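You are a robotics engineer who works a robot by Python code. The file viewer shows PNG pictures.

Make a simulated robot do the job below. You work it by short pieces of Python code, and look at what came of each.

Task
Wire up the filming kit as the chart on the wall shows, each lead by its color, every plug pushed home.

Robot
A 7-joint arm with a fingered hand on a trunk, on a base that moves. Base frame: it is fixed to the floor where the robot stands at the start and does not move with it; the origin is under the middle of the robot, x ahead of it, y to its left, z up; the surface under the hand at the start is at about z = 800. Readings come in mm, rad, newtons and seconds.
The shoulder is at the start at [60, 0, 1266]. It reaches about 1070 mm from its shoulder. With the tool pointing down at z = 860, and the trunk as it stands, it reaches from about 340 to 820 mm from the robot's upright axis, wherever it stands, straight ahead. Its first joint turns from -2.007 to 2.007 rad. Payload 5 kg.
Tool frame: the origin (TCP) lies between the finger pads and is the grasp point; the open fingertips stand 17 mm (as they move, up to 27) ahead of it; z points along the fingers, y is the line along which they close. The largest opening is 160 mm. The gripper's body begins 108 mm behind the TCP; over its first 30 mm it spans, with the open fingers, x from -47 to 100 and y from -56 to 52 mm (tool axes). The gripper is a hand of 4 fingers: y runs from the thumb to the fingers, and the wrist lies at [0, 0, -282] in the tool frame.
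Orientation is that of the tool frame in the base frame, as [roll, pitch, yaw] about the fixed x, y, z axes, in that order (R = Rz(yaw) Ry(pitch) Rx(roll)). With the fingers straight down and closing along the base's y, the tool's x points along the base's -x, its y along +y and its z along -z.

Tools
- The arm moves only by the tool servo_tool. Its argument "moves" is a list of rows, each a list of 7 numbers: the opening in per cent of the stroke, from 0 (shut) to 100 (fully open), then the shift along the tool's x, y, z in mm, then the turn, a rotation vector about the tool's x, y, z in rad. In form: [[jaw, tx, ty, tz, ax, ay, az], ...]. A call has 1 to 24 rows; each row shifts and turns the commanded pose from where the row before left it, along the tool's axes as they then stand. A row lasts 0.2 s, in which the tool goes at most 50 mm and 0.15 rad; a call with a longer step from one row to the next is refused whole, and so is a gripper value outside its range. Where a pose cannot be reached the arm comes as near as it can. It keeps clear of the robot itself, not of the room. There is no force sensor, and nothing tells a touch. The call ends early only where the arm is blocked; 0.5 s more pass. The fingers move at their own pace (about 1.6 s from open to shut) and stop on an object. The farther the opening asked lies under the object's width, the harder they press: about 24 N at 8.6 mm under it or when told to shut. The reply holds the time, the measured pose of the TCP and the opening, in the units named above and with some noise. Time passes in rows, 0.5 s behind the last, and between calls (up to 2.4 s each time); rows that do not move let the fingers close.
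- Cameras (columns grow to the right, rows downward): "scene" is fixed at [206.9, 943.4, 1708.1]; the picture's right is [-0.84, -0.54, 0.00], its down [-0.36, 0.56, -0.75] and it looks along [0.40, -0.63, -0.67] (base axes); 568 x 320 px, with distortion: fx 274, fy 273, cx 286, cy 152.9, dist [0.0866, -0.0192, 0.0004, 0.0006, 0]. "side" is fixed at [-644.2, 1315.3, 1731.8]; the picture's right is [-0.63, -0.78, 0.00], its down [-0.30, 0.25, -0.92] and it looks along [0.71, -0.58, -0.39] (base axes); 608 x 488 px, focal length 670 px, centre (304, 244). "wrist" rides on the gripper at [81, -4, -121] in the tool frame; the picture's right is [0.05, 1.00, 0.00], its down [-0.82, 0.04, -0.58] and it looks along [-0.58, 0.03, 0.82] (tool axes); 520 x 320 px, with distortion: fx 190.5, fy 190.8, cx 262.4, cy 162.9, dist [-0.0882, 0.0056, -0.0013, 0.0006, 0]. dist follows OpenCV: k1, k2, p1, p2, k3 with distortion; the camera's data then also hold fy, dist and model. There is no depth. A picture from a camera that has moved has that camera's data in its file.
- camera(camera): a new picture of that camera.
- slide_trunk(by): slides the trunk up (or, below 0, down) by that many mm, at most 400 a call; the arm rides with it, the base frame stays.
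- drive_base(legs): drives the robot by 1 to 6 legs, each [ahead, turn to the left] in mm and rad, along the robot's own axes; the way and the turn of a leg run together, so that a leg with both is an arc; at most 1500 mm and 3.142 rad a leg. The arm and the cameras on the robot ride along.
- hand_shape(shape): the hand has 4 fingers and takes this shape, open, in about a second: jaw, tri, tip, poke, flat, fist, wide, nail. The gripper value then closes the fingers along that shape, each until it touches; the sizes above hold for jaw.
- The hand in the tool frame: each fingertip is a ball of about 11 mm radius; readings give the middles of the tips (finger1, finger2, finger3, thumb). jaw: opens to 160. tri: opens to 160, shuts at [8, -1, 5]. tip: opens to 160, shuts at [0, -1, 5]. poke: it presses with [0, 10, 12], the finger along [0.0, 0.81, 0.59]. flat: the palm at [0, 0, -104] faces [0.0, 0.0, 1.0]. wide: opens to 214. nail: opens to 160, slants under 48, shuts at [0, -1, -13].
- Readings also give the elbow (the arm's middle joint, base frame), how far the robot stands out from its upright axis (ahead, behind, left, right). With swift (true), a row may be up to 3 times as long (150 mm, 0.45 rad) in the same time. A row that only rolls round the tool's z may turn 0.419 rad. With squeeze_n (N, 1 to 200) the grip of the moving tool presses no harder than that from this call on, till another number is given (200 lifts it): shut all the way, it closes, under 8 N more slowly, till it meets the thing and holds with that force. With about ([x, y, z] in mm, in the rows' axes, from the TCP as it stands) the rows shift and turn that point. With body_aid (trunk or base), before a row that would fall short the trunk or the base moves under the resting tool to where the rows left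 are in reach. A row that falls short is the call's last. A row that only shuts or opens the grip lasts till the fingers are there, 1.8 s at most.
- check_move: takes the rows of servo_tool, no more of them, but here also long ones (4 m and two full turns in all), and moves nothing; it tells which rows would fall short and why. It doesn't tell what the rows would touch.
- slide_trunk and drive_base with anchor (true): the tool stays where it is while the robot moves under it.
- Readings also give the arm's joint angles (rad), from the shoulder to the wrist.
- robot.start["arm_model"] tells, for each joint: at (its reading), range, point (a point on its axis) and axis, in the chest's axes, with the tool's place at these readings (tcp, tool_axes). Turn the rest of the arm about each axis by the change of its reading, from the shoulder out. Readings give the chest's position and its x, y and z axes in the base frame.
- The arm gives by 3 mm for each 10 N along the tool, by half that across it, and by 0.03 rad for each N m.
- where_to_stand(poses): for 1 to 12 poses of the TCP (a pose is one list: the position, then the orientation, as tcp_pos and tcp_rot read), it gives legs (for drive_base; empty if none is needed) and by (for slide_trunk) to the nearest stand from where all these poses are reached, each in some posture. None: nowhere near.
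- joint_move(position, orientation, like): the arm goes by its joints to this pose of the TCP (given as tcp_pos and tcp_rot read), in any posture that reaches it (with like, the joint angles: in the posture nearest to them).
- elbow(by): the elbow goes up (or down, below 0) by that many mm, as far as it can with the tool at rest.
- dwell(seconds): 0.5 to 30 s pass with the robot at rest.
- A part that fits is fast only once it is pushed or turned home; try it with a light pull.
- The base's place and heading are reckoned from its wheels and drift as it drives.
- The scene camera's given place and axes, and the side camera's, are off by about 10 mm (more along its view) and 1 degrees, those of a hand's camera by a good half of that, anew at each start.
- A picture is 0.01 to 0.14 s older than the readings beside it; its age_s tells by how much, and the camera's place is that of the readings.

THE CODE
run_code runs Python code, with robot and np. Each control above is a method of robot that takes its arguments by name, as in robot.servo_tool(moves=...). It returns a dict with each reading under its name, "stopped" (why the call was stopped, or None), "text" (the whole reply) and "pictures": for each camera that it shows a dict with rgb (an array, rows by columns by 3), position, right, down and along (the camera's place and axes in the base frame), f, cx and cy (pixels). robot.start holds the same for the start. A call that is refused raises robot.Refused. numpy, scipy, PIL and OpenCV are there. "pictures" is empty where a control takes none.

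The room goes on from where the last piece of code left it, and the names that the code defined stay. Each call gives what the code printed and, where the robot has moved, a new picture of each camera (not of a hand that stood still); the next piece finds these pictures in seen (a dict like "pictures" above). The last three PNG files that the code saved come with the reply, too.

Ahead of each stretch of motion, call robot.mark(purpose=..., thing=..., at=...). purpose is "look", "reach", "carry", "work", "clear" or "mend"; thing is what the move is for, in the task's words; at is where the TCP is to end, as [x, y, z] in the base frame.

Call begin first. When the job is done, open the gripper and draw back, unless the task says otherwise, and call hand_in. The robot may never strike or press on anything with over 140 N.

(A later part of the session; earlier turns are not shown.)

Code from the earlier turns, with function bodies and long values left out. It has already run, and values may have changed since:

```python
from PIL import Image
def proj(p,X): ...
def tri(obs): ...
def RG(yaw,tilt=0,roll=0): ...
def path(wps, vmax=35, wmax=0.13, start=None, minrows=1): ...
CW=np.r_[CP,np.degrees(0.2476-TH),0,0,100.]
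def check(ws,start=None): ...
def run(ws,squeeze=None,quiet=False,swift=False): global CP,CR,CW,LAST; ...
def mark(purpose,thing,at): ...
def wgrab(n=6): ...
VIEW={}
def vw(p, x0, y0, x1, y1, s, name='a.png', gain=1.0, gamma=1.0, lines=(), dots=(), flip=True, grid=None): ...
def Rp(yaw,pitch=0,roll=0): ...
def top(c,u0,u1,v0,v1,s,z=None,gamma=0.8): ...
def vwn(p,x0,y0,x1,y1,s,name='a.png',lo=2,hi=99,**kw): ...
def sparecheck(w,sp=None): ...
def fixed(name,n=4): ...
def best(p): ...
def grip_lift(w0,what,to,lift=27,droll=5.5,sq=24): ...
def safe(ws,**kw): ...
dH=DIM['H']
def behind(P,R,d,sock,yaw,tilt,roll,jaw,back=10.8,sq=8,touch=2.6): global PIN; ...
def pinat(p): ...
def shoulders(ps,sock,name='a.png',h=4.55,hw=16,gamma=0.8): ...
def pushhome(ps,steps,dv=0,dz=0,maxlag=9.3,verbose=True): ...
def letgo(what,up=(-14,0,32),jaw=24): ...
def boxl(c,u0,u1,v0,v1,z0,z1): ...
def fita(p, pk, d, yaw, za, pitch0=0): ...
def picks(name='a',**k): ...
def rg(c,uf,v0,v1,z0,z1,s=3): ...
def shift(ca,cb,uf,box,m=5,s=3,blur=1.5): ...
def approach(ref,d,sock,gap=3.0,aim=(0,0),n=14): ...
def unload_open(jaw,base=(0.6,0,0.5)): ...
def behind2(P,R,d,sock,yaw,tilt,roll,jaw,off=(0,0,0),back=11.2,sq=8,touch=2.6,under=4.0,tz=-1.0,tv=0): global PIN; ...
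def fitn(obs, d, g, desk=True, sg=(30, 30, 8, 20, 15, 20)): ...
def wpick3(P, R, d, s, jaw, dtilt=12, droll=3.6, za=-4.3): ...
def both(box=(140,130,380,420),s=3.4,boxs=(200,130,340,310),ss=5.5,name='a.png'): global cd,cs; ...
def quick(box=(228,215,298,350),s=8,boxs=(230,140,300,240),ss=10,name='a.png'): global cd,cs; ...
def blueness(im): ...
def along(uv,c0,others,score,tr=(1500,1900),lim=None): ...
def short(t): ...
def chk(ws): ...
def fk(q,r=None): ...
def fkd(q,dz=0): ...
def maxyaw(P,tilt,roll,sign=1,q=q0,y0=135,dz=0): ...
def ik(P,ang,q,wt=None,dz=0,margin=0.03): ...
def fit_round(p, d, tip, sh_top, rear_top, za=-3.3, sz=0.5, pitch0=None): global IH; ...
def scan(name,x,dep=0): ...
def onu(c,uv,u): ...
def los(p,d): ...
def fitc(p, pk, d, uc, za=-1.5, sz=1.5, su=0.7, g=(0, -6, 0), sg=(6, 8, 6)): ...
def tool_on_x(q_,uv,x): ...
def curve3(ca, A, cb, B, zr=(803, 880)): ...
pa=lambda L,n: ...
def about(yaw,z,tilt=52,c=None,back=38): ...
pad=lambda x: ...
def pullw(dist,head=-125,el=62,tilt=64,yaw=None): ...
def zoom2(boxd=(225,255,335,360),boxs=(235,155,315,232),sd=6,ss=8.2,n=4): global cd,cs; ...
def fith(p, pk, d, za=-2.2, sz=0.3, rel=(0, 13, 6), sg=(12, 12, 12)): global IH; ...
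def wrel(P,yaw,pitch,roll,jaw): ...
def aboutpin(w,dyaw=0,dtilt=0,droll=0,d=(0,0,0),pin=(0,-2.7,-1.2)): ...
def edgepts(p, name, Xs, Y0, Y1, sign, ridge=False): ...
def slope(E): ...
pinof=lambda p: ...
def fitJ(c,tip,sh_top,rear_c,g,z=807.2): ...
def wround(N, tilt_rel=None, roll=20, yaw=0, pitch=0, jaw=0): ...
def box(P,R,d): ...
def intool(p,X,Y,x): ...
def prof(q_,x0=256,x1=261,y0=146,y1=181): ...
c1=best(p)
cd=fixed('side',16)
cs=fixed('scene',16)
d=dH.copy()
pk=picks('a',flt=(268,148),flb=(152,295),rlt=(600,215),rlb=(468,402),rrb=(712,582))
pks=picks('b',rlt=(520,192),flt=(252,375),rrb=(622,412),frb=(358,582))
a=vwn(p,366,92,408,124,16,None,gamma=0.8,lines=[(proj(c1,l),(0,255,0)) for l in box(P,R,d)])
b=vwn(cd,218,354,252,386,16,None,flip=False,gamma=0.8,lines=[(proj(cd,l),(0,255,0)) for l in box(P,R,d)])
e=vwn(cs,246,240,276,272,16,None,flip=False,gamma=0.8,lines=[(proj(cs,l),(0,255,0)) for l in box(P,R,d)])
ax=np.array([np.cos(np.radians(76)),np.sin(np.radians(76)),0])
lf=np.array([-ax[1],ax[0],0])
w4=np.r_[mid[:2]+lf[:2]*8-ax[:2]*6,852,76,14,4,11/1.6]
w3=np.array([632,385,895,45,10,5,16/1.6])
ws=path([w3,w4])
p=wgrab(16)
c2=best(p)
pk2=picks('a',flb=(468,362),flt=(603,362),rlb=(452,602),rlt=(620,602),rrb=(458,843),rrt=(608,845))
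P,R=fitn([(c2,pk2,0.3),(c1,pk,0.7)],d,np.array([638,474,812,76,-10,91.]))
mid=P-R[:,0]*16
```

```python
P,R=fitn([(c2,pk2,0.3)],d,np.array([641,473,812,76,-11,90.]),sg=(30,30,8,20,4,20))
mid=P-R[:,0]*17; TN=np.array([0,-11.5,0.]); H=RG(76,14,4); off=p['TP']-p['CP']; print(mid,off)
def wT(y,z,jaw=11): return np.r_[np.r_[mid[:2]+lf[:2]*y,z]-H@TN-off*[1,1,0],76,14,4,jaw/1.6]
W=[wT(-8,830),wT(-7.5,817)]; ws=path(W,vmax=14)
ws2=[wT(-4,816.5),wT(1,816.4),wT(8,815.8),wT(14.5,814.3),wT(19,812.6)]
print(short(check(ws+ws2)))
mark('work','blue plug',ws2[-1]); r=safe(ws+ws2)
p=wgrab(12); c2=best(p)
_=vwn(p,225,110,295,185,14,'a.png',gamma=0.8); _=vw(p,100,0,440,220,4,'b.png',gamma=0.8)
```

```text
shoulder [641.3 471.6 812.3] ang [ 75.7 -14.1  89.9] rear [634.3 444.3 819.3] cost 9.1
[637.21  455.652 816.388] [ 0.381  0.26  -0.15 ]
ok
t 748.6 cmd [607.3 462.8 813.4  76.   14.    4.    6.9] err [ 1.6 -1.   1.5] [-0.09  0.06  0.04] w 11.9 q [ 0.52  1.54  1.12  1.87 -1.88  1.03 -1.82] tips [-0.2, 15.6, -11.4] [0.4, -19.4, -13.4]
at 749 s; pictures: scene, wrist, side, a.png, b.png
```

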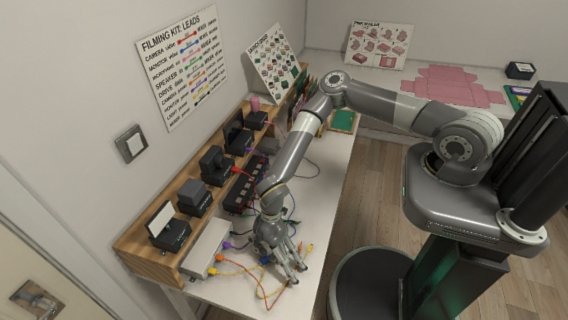

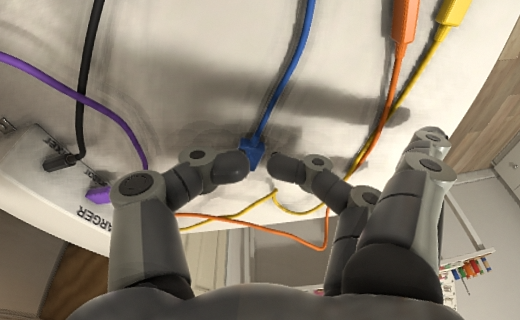

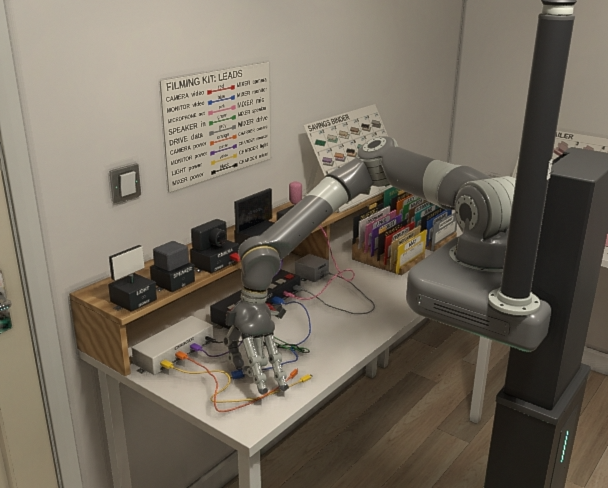

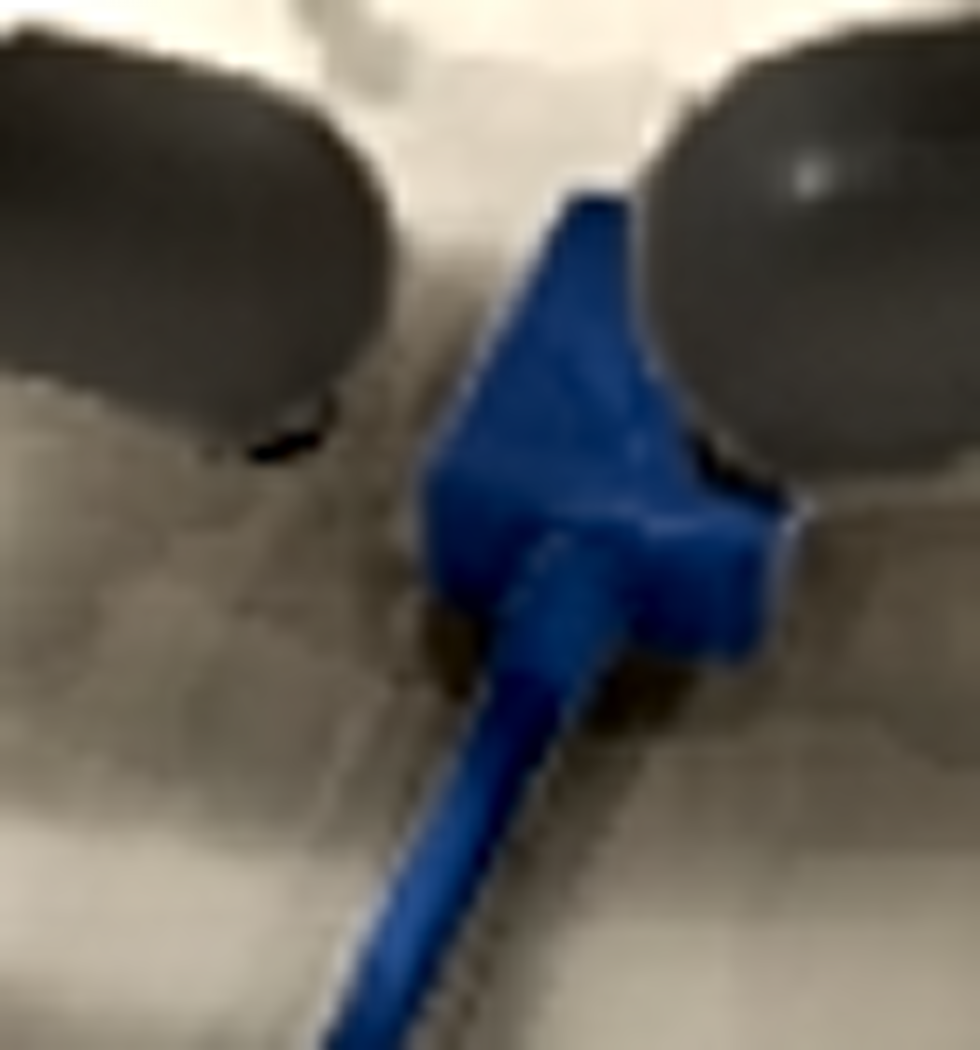

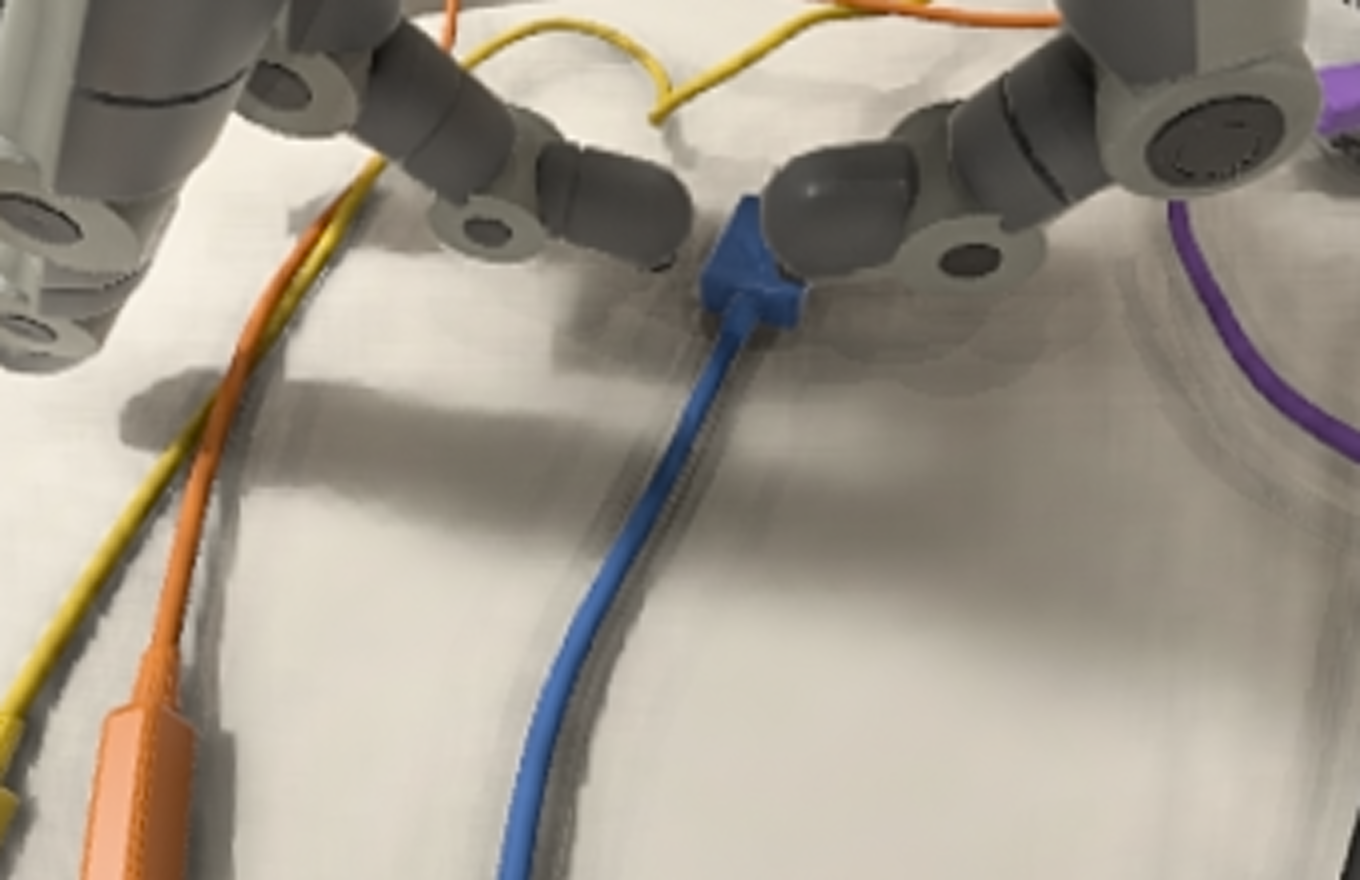

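```python
pk=picks('a',flt=(568,193),rlt=(425,468),rrt=(792,520),rlb=(432,598),rrb=(762,668))
P,R=fitn([(c2,pk,0.3)],d,np.array([628,472,807,62,0,5.]))
_=vwn(p,225,110,295,185,10,'a.png',gamma=0.8,lines=[(proj(c2,l),(0,255,0)) for l in box(P,R,d)])
print(p['TP']+p['TR']@TN)
```

```text
shoulder [625.3 476.3 807.5] ang [62.6 -6.7  1.2] rear [612.  450.7 810.9] cost 15.9
[619.214 459.483 813.344]
at 749 s; pictures: a.png
```

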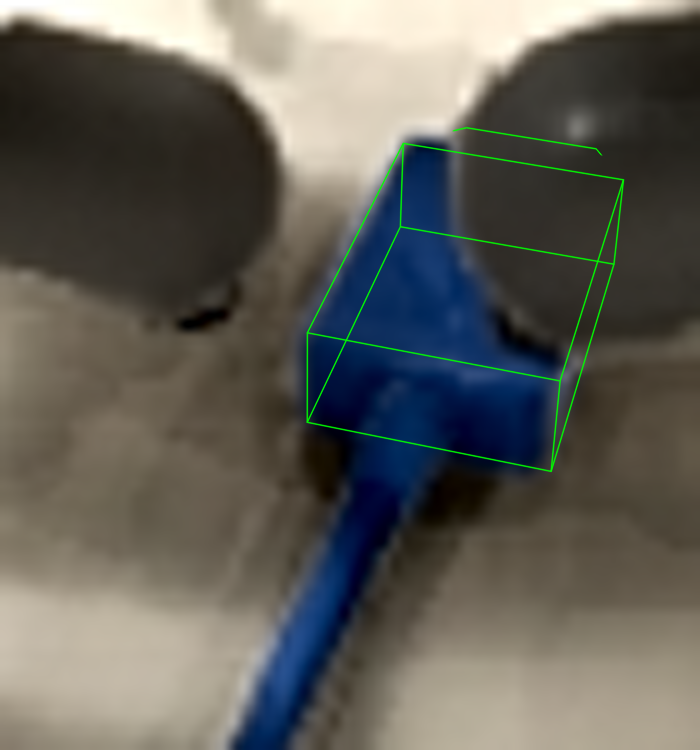

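```python
Rq=Rp(62.5,0,0); w0=wpick3(P-R[:,0]*20+Rq[:,0]*20,Rq,d,7.5,21,dtilt=14,droll=5.5,za=-4.3); w0[2]=802.6; w0[:2]-=(p['TP']-p['CP'])[:2]; print(w0.round(1),sparecheck(w0))
wa=w0+[0,0,13.5,0,0,0,0]; wm=(CW+wa)/2+[0,0,1.5,0,0,0,0]
mark('reach','blue plug',w0); r=safe([wm,wa])
p=wgrab(12); c2=best(p)
_=vwn(p,225,110,295,185,14,'a.png',gamma=0.8)
```

```text
[613.  459.8 802.6  62.5  14.    5.5  13.1] [array([515.8, 539.2, 835.4]), array([490.3, 488.1, 820. ])]
t 749.4 cmd [613.  459.8 816.1  62.5  14.    5.5  13.1] err [ 1.5 -0.7  0.5] [ 0.01  0.04 -0.3 ] w 18.7 q [ 0.54  1.55  1.13  1.89 -1.95  1.04 -1.55] tips [0.0, 21.2, -10.6] [0.2, -23.7, -14.3]
at 749 s; pictures: scene, wrist, side, a.png
```

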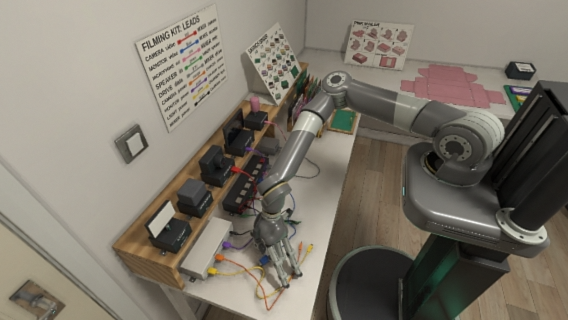

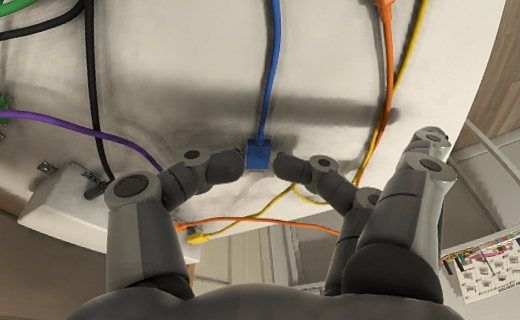

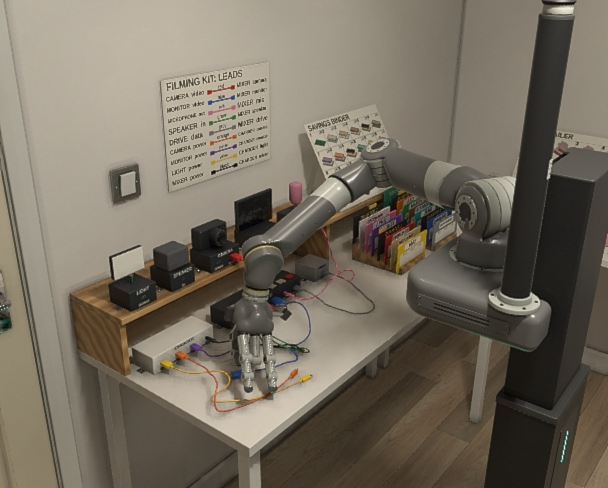

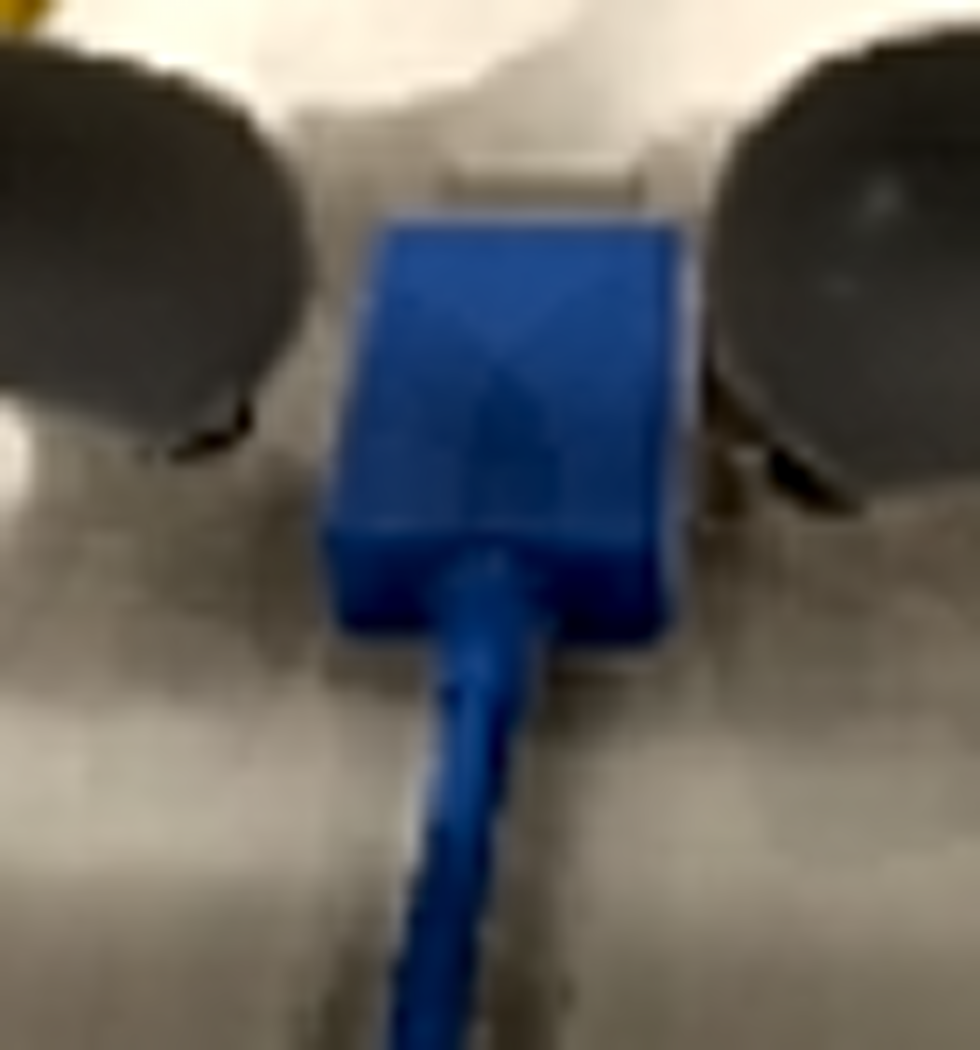

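```python
pk=picks('a',flt=(385,218),frt=(685,220),rlt=(320,530),rrt=(675,540),rlb=(335,635),rrb=(668,648))
P,R=fitn([(c2,pk,0.3)],d,np.array([625,476,807,61,0,1.]))
yw=np.degrees(np.arctan2(R[1,0],R[0,0])); Rq=Rp(yw,0,0); w0=wpick3(P,Rq,d,7.5,21,dtilt=14,droll=5.5,za=-4.3); w0[2]=802.6; w0[:2]-=(p['TP']-p['CP'])[:2]; print(w0.round(1),CW.round(1))
assert np.linalg.norm(w0[:2]-CW[:2])<5 and abs(w0[3]-CW[3])<6
run([w0+[0,0,8,0,0,0,0],w0+[0,0,2.5,0,0,0,0],w0],quiet=True)
r=grip_lift(w0,'blue plug',[800,83,985],lift=30,droll=2,sq=10)
p=wgrab(12); c2=best(p)
_=vwn(p,230,130,290,192,14,'a.png',gamma=0.8); _=vw(p,100,0,440,220,4,'b.png',gamma=0.8)
```

```text
shoulder [625.4 478.4 807.1] ang [59.9 -0.3  1.1] rear [610.8 453.2 807.3] cost 1.6
[612.3 462.2 802.6  59.9  14.    5.5  13.1] [613.  459.8 816.1  62.5  14.    5.5  13.1]
t 751.5 cmd [612.3 462.2 802.6  59.9  14.    5.5   0. ] err [-0.2 -0.   1.3] [-0.09  0.1   0.16] w 15.4 q [ 0.53  1.57  1.12  1.88 -1.99  1.02 -1.48] tips [0.4, 18.7, -12.0] [-0.1, -19.7, -13.8]
t 752.7 cmd [612.3 462.2 832.6  59.9  14.    7.5   0. ] err [ 1.2 -0.7  1.5] [-0.31 -0.15  0.06] w 13.6 q [ 0.56  1.55  1.17  1.89 -1.92  1.07 -1.55] tips [0.5, 16.6, -11.8] [-0.1, -19.7, -13.8]
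at 753 s; pictures: scene, wrist, side, a.png, b.png
```

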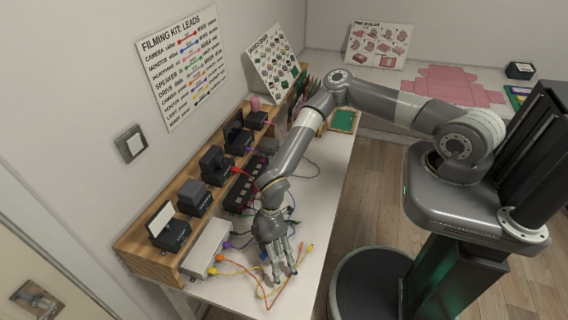

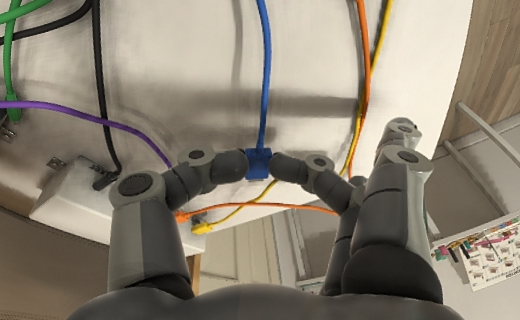

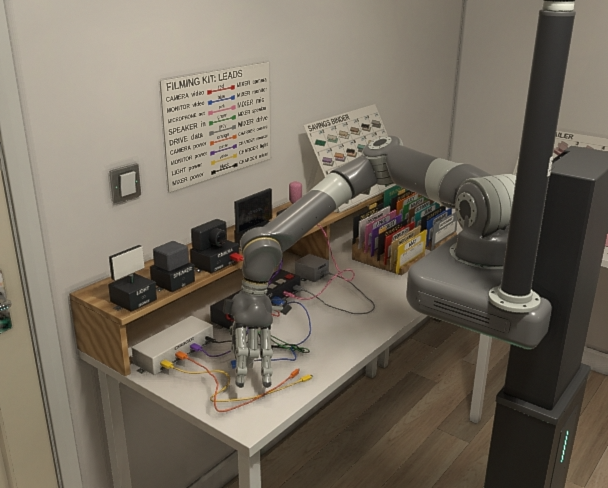

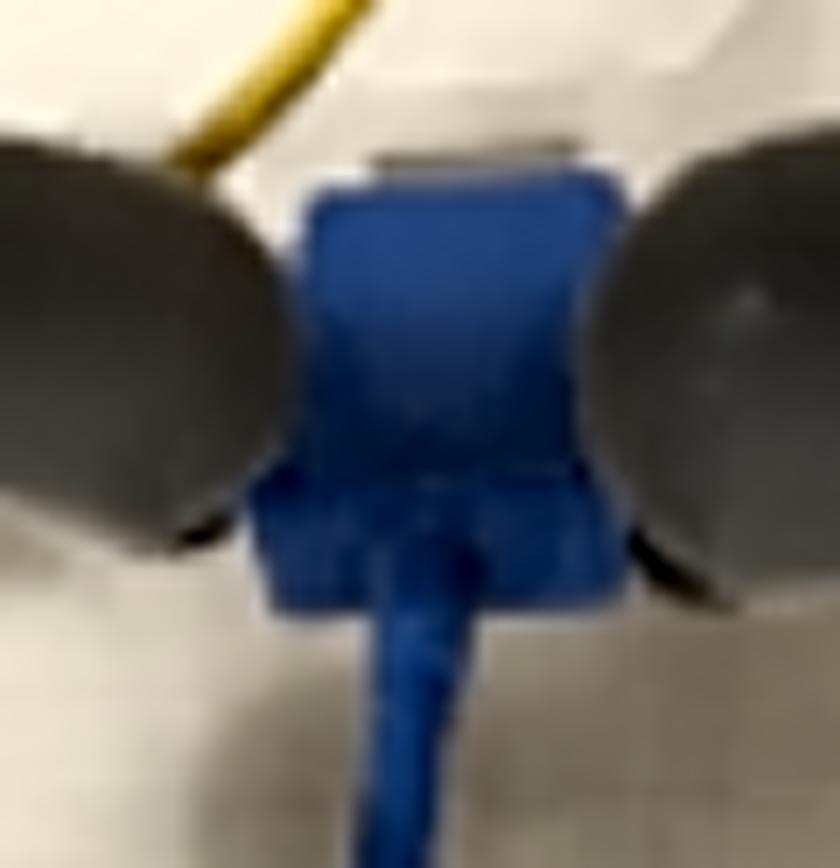

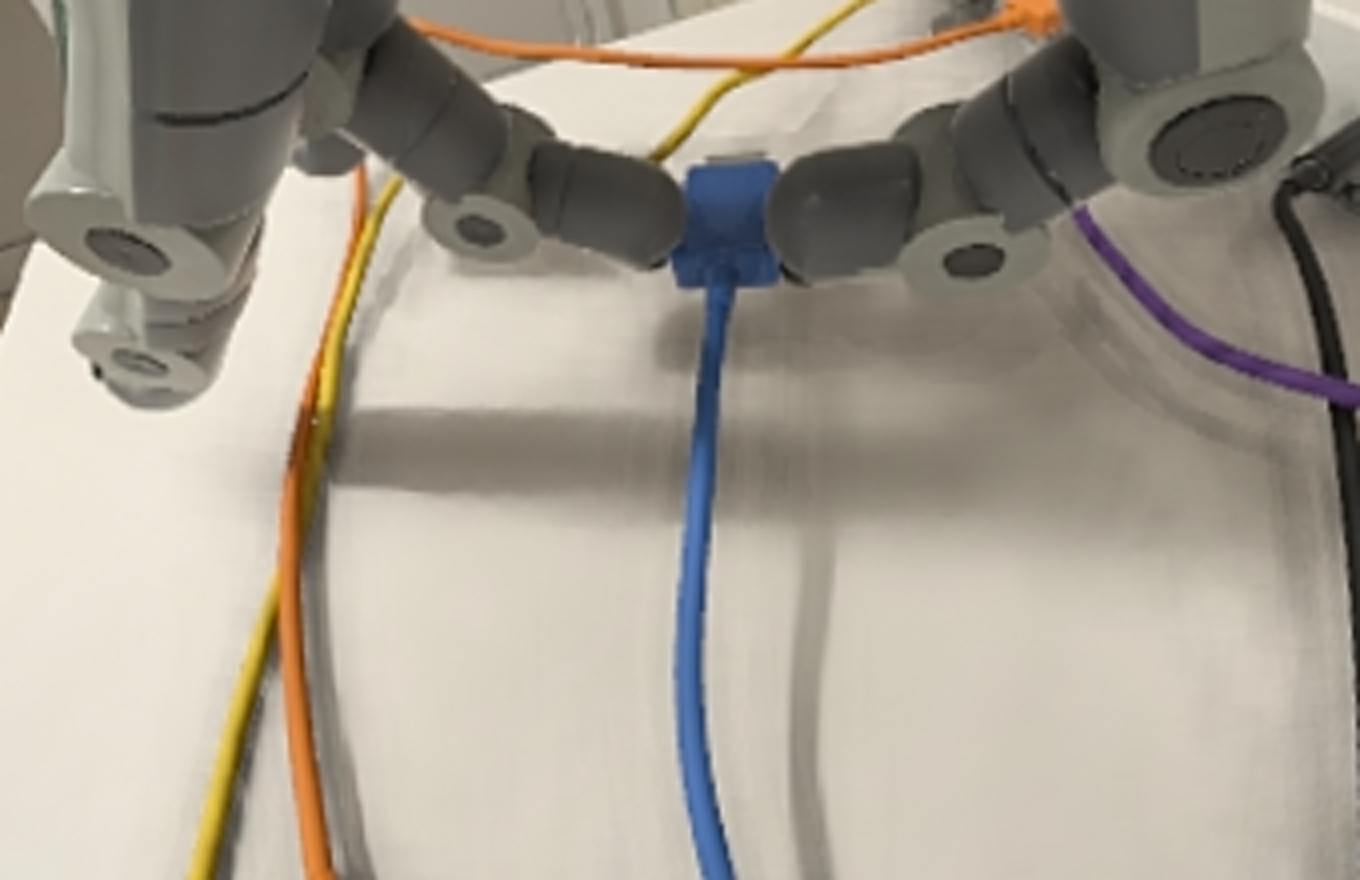

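```python
pk=picks('a',flt=(305,190),frt=(625,172),rlt=(247,485),rrt=(632,468),rlb=(268,617),rrb=(622,605))
x=fith(p,pk,d,za=-1.5,rel=(0,14,4),sg=(3,8,4))
W=[[618,490,850,70,22,7,0],[628,530,885,76,28,6,0]]
ws=path(W,vmax=20); print(short(check(ws)),len(ws))
mark('carry','blue plug',[800,83,985]); r=safe(ws)
p=wgrab(8); c2=best(p)
_=vw(p,100,0,440,220,4,'a.png',gamma=0.8); quick((200,250,340,400),5,(225,160,330,280),7,'b.png')
```

```text
shoulder [-22.57  -2.06   4.61] nose [-31.53  -2.23   7.11] hand ang [ 1.1 15.7  7.2] cost 11.7 fat 0.64 [ 0.9 -0.1 -0.1 -1.1 -0.5 -0.6  2.1 -2.  -0.5  2.2 -2.   1.3]
ok 6
t 754.2 cmd [628. 530. 885.  76.  28.   6.   0.] err [-0.2 -0.7  0.8] [ 0.25 -0.02 -0.05] w 13.6 q [ 0.56  1.58  1.27  1.87 -1.8   0.92 -1.84] tips [0.5, 16.6, -11.8] [-0.1, -19.7, -13.8]
at 754 s; pictures: scene, wrist, side, a.png, b.png
```

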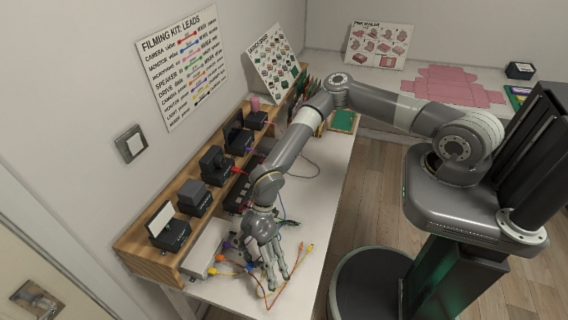

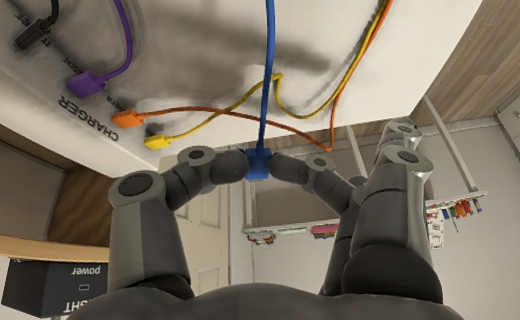

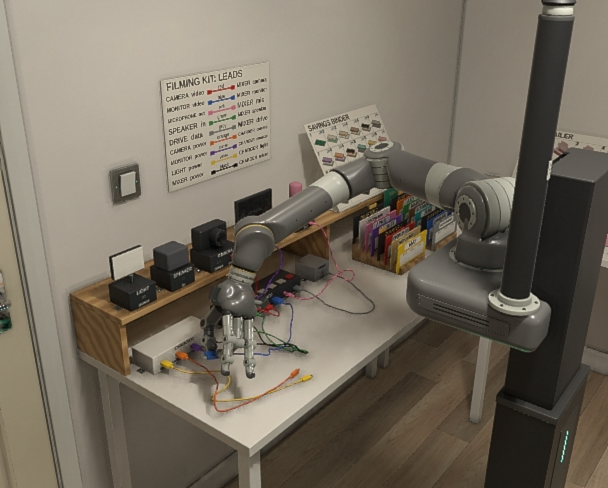

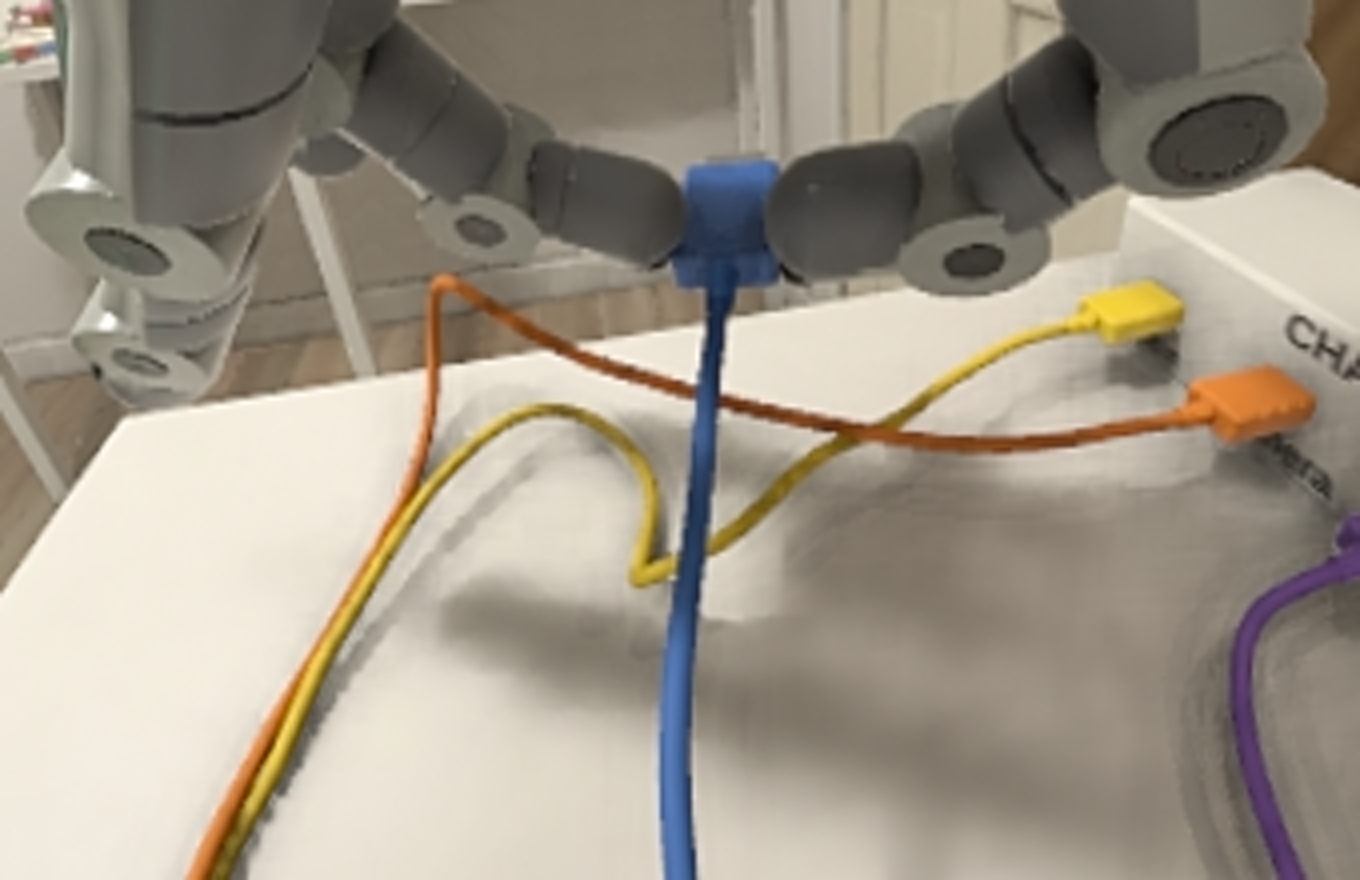

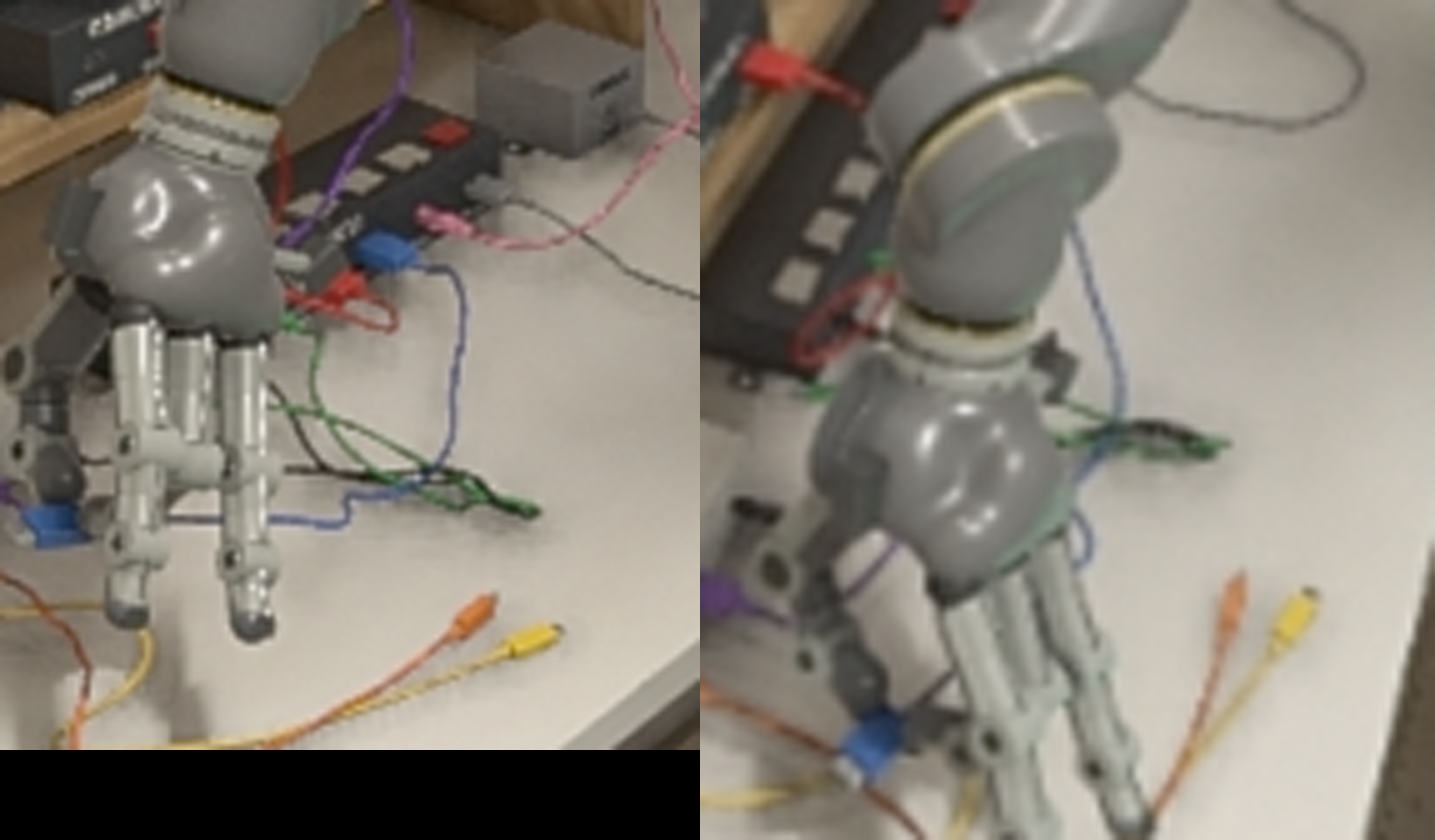

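```python
W=[[635,480,950,65,28,6,0],[640,390,1008,35,27,6,0],[645,280,1028,-5,29,5,0],[655,175,1018,-33,34,5,0],[672,110,1003,-40,36,5,0]]
ws=path(W,vmax=30,wmax=0.12); print(short(check(ws)),len(ws))
r=safe(ws)
p=wgrab(8); c2=best(p)
_=vw(p,100,0,440,220,4,'a.png',gamma=0.8); quick((200,220,340,390),5,(225,140,330,270),6,'b.png')
```

```text
ok 21
t 758.8 cmd [ 672.  110. 1003.  -40.   36.    5.    0.] err [ 1.  -2.4  2.7] [ 0.03  0.17 -0.08] w 13.5 q [ 1.15  1.24  1.32  2.31 -2.6   1.58  0.02] tips [0.5, 16.6, -11.8] [-0.1, -19.7, -13.8]
at 759 s; pictures: scene, wrist, side, a.png, b.png
```

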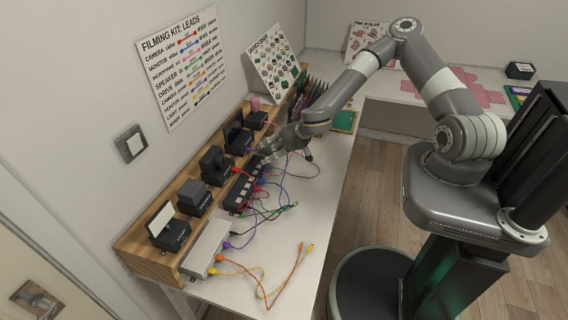

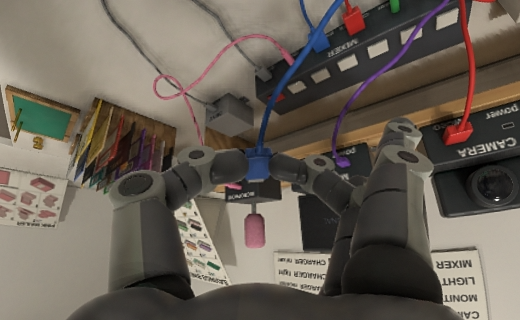

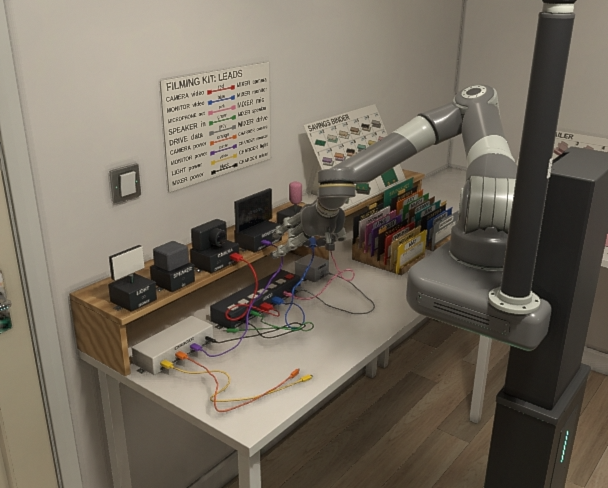

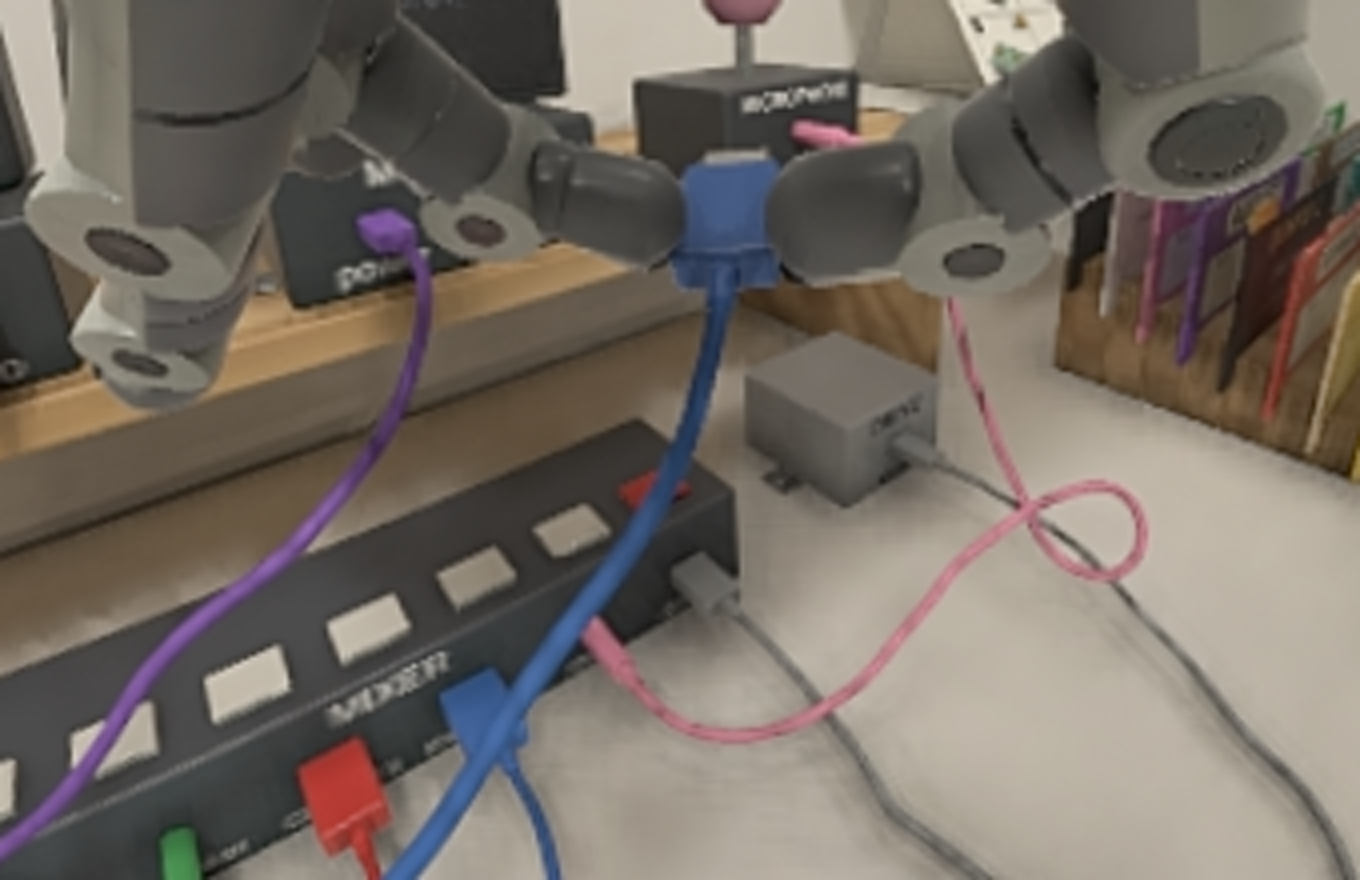

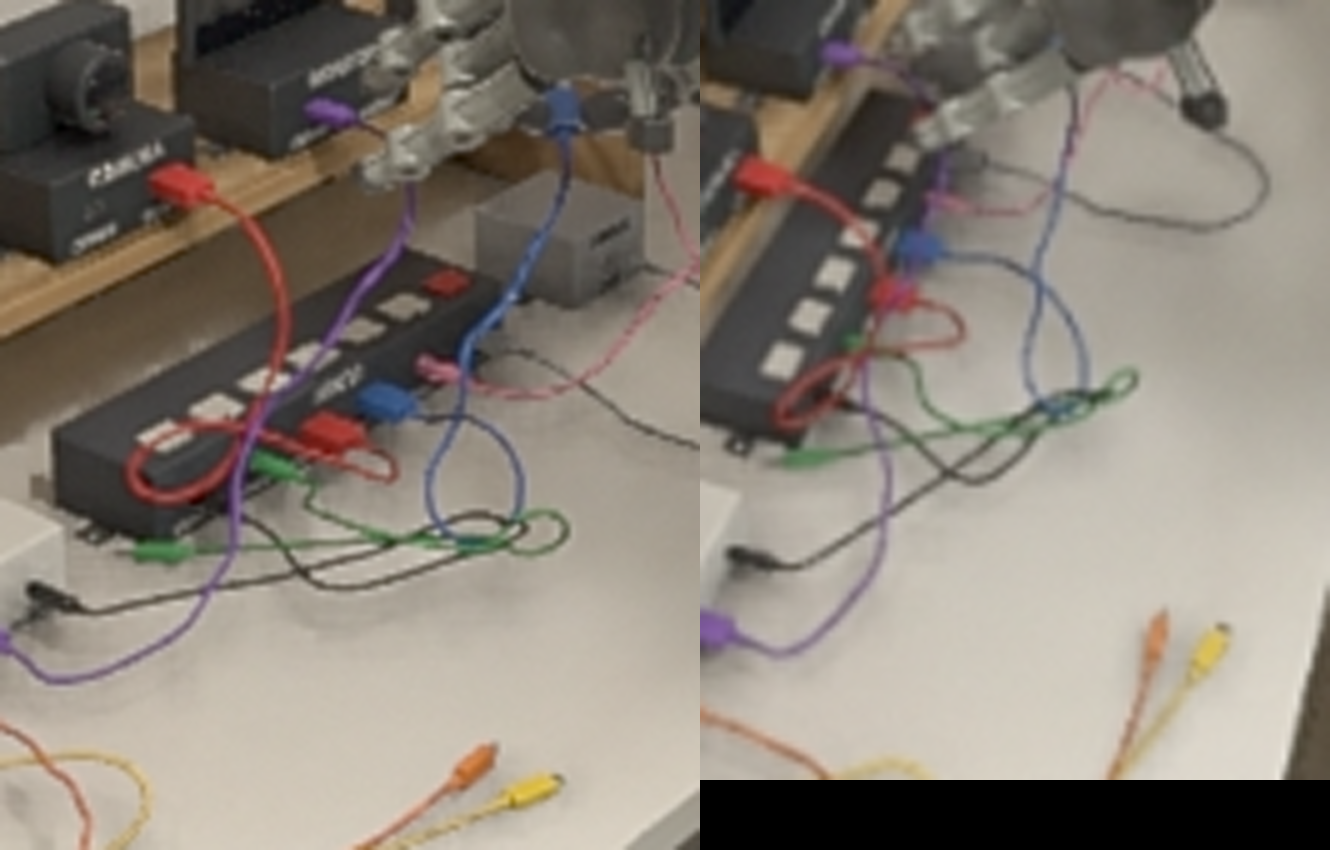

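```python
S=lambda X,Y,b=(200,220,5): np.array([b[0]+X/b[2]-.5,b[1]+Y/b[2]-.5]); C=lambda X,Y,b=(225,140,6,700): np.array([b[0]+(X-b[3])/b[2]-.5,b[1]+Y/b[2]-.5])
for n_,a,b in [('eye',S(470,543),C(1052,409)),('gtip',S(567,530),C(1135,378)),('gplug',S(160,551),C(803,459)),('kink',S(466,355),C(1040,262)),('left',S(430,490),C(1027,370)),('right',S(521,480),C(1087,360))]:
    X_,e=tri([(cd,a),(cs,b)]); print(n_,X_.round(0),e)
_=vwn(cd,225,295,325,350,12,'a.png',flip=False,gamma=0.8); cs=fixed('scene',8); _=vwn(cs,232,185,305,235,16,'b.png',flip=False,gamma=0.8)
```

```text
eye [617. 262. 835.] [array([-1.4,  0.7]), array([ 0.8, -0.7])]
gtip [572. 233. 848.] [array([-0.3,  0.2]), array([ 0.2, -0.1])]
gplug [764. 335. 811.] [array([-0.4,  0.1]), array([ 0.3, -0.2])]
kink [641. 227. 926.] [array([ 0.7, -0.4]), array([-0.4,  0.4])]
left [638. 262. 862.] [array([ 0.3, -0.2]), array([-0.2,  0.2])]
right [599. 242. 870.] [array([-1.5,  0.8]), array([ 0.8, -0.8])]
at 759 s; pictures: a.png, b.png
```

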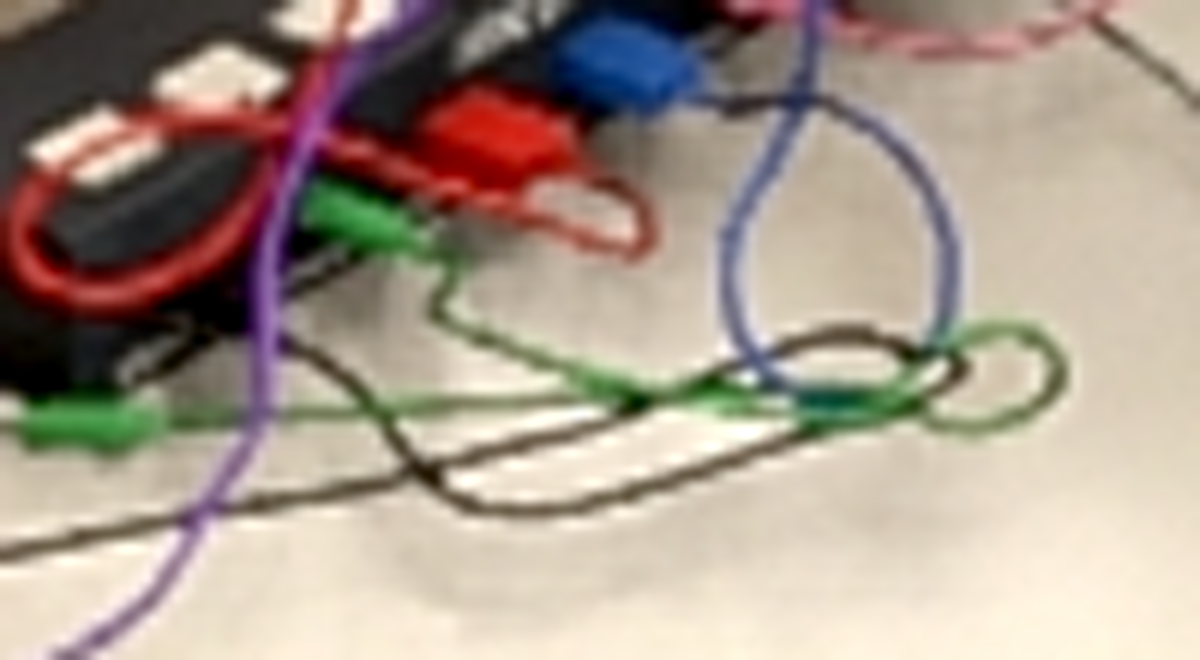

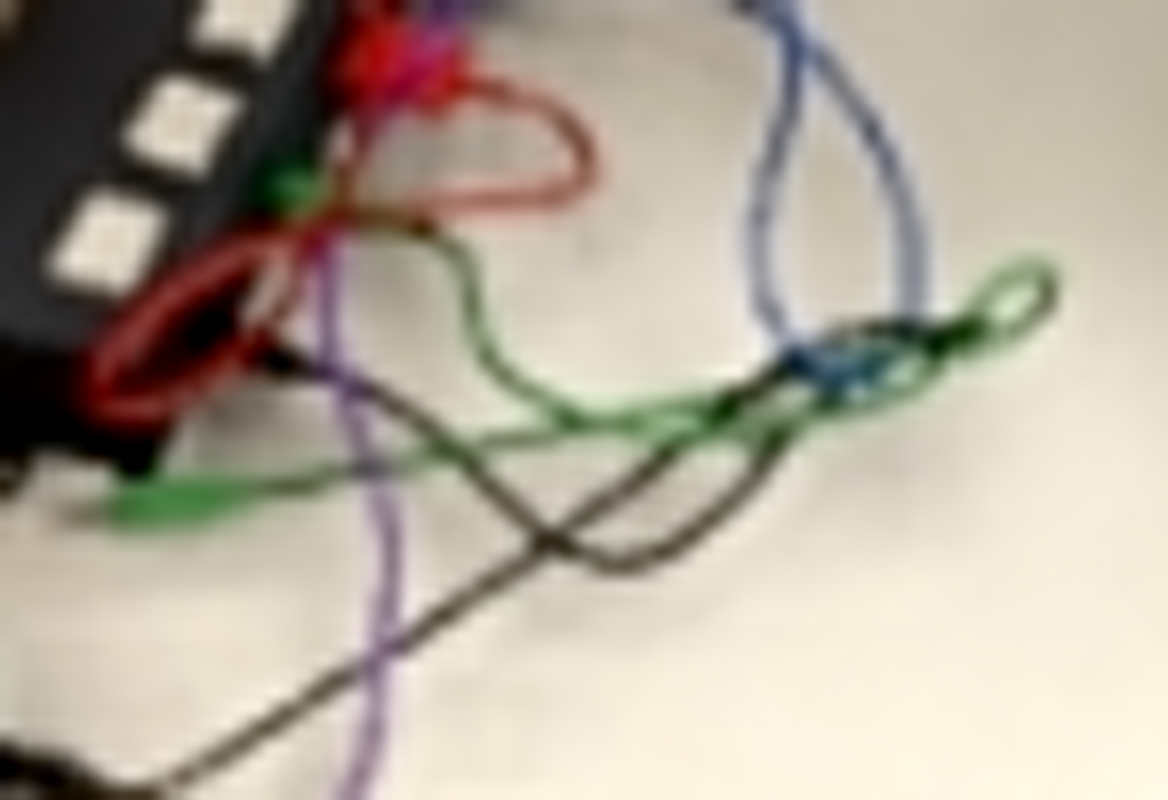

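```python
a=top(c1,420,800,-150,350,2.5,gamma=0.7); b=top(cs,420,800,-150,350,2.5,gamma=0.7)
Image.fromarray(np.array(a)).save('a.png'); Image.fromarray(np.array(b)).save('b.png')
```

```text
at 759 s; pictures: a.png, b.png
```

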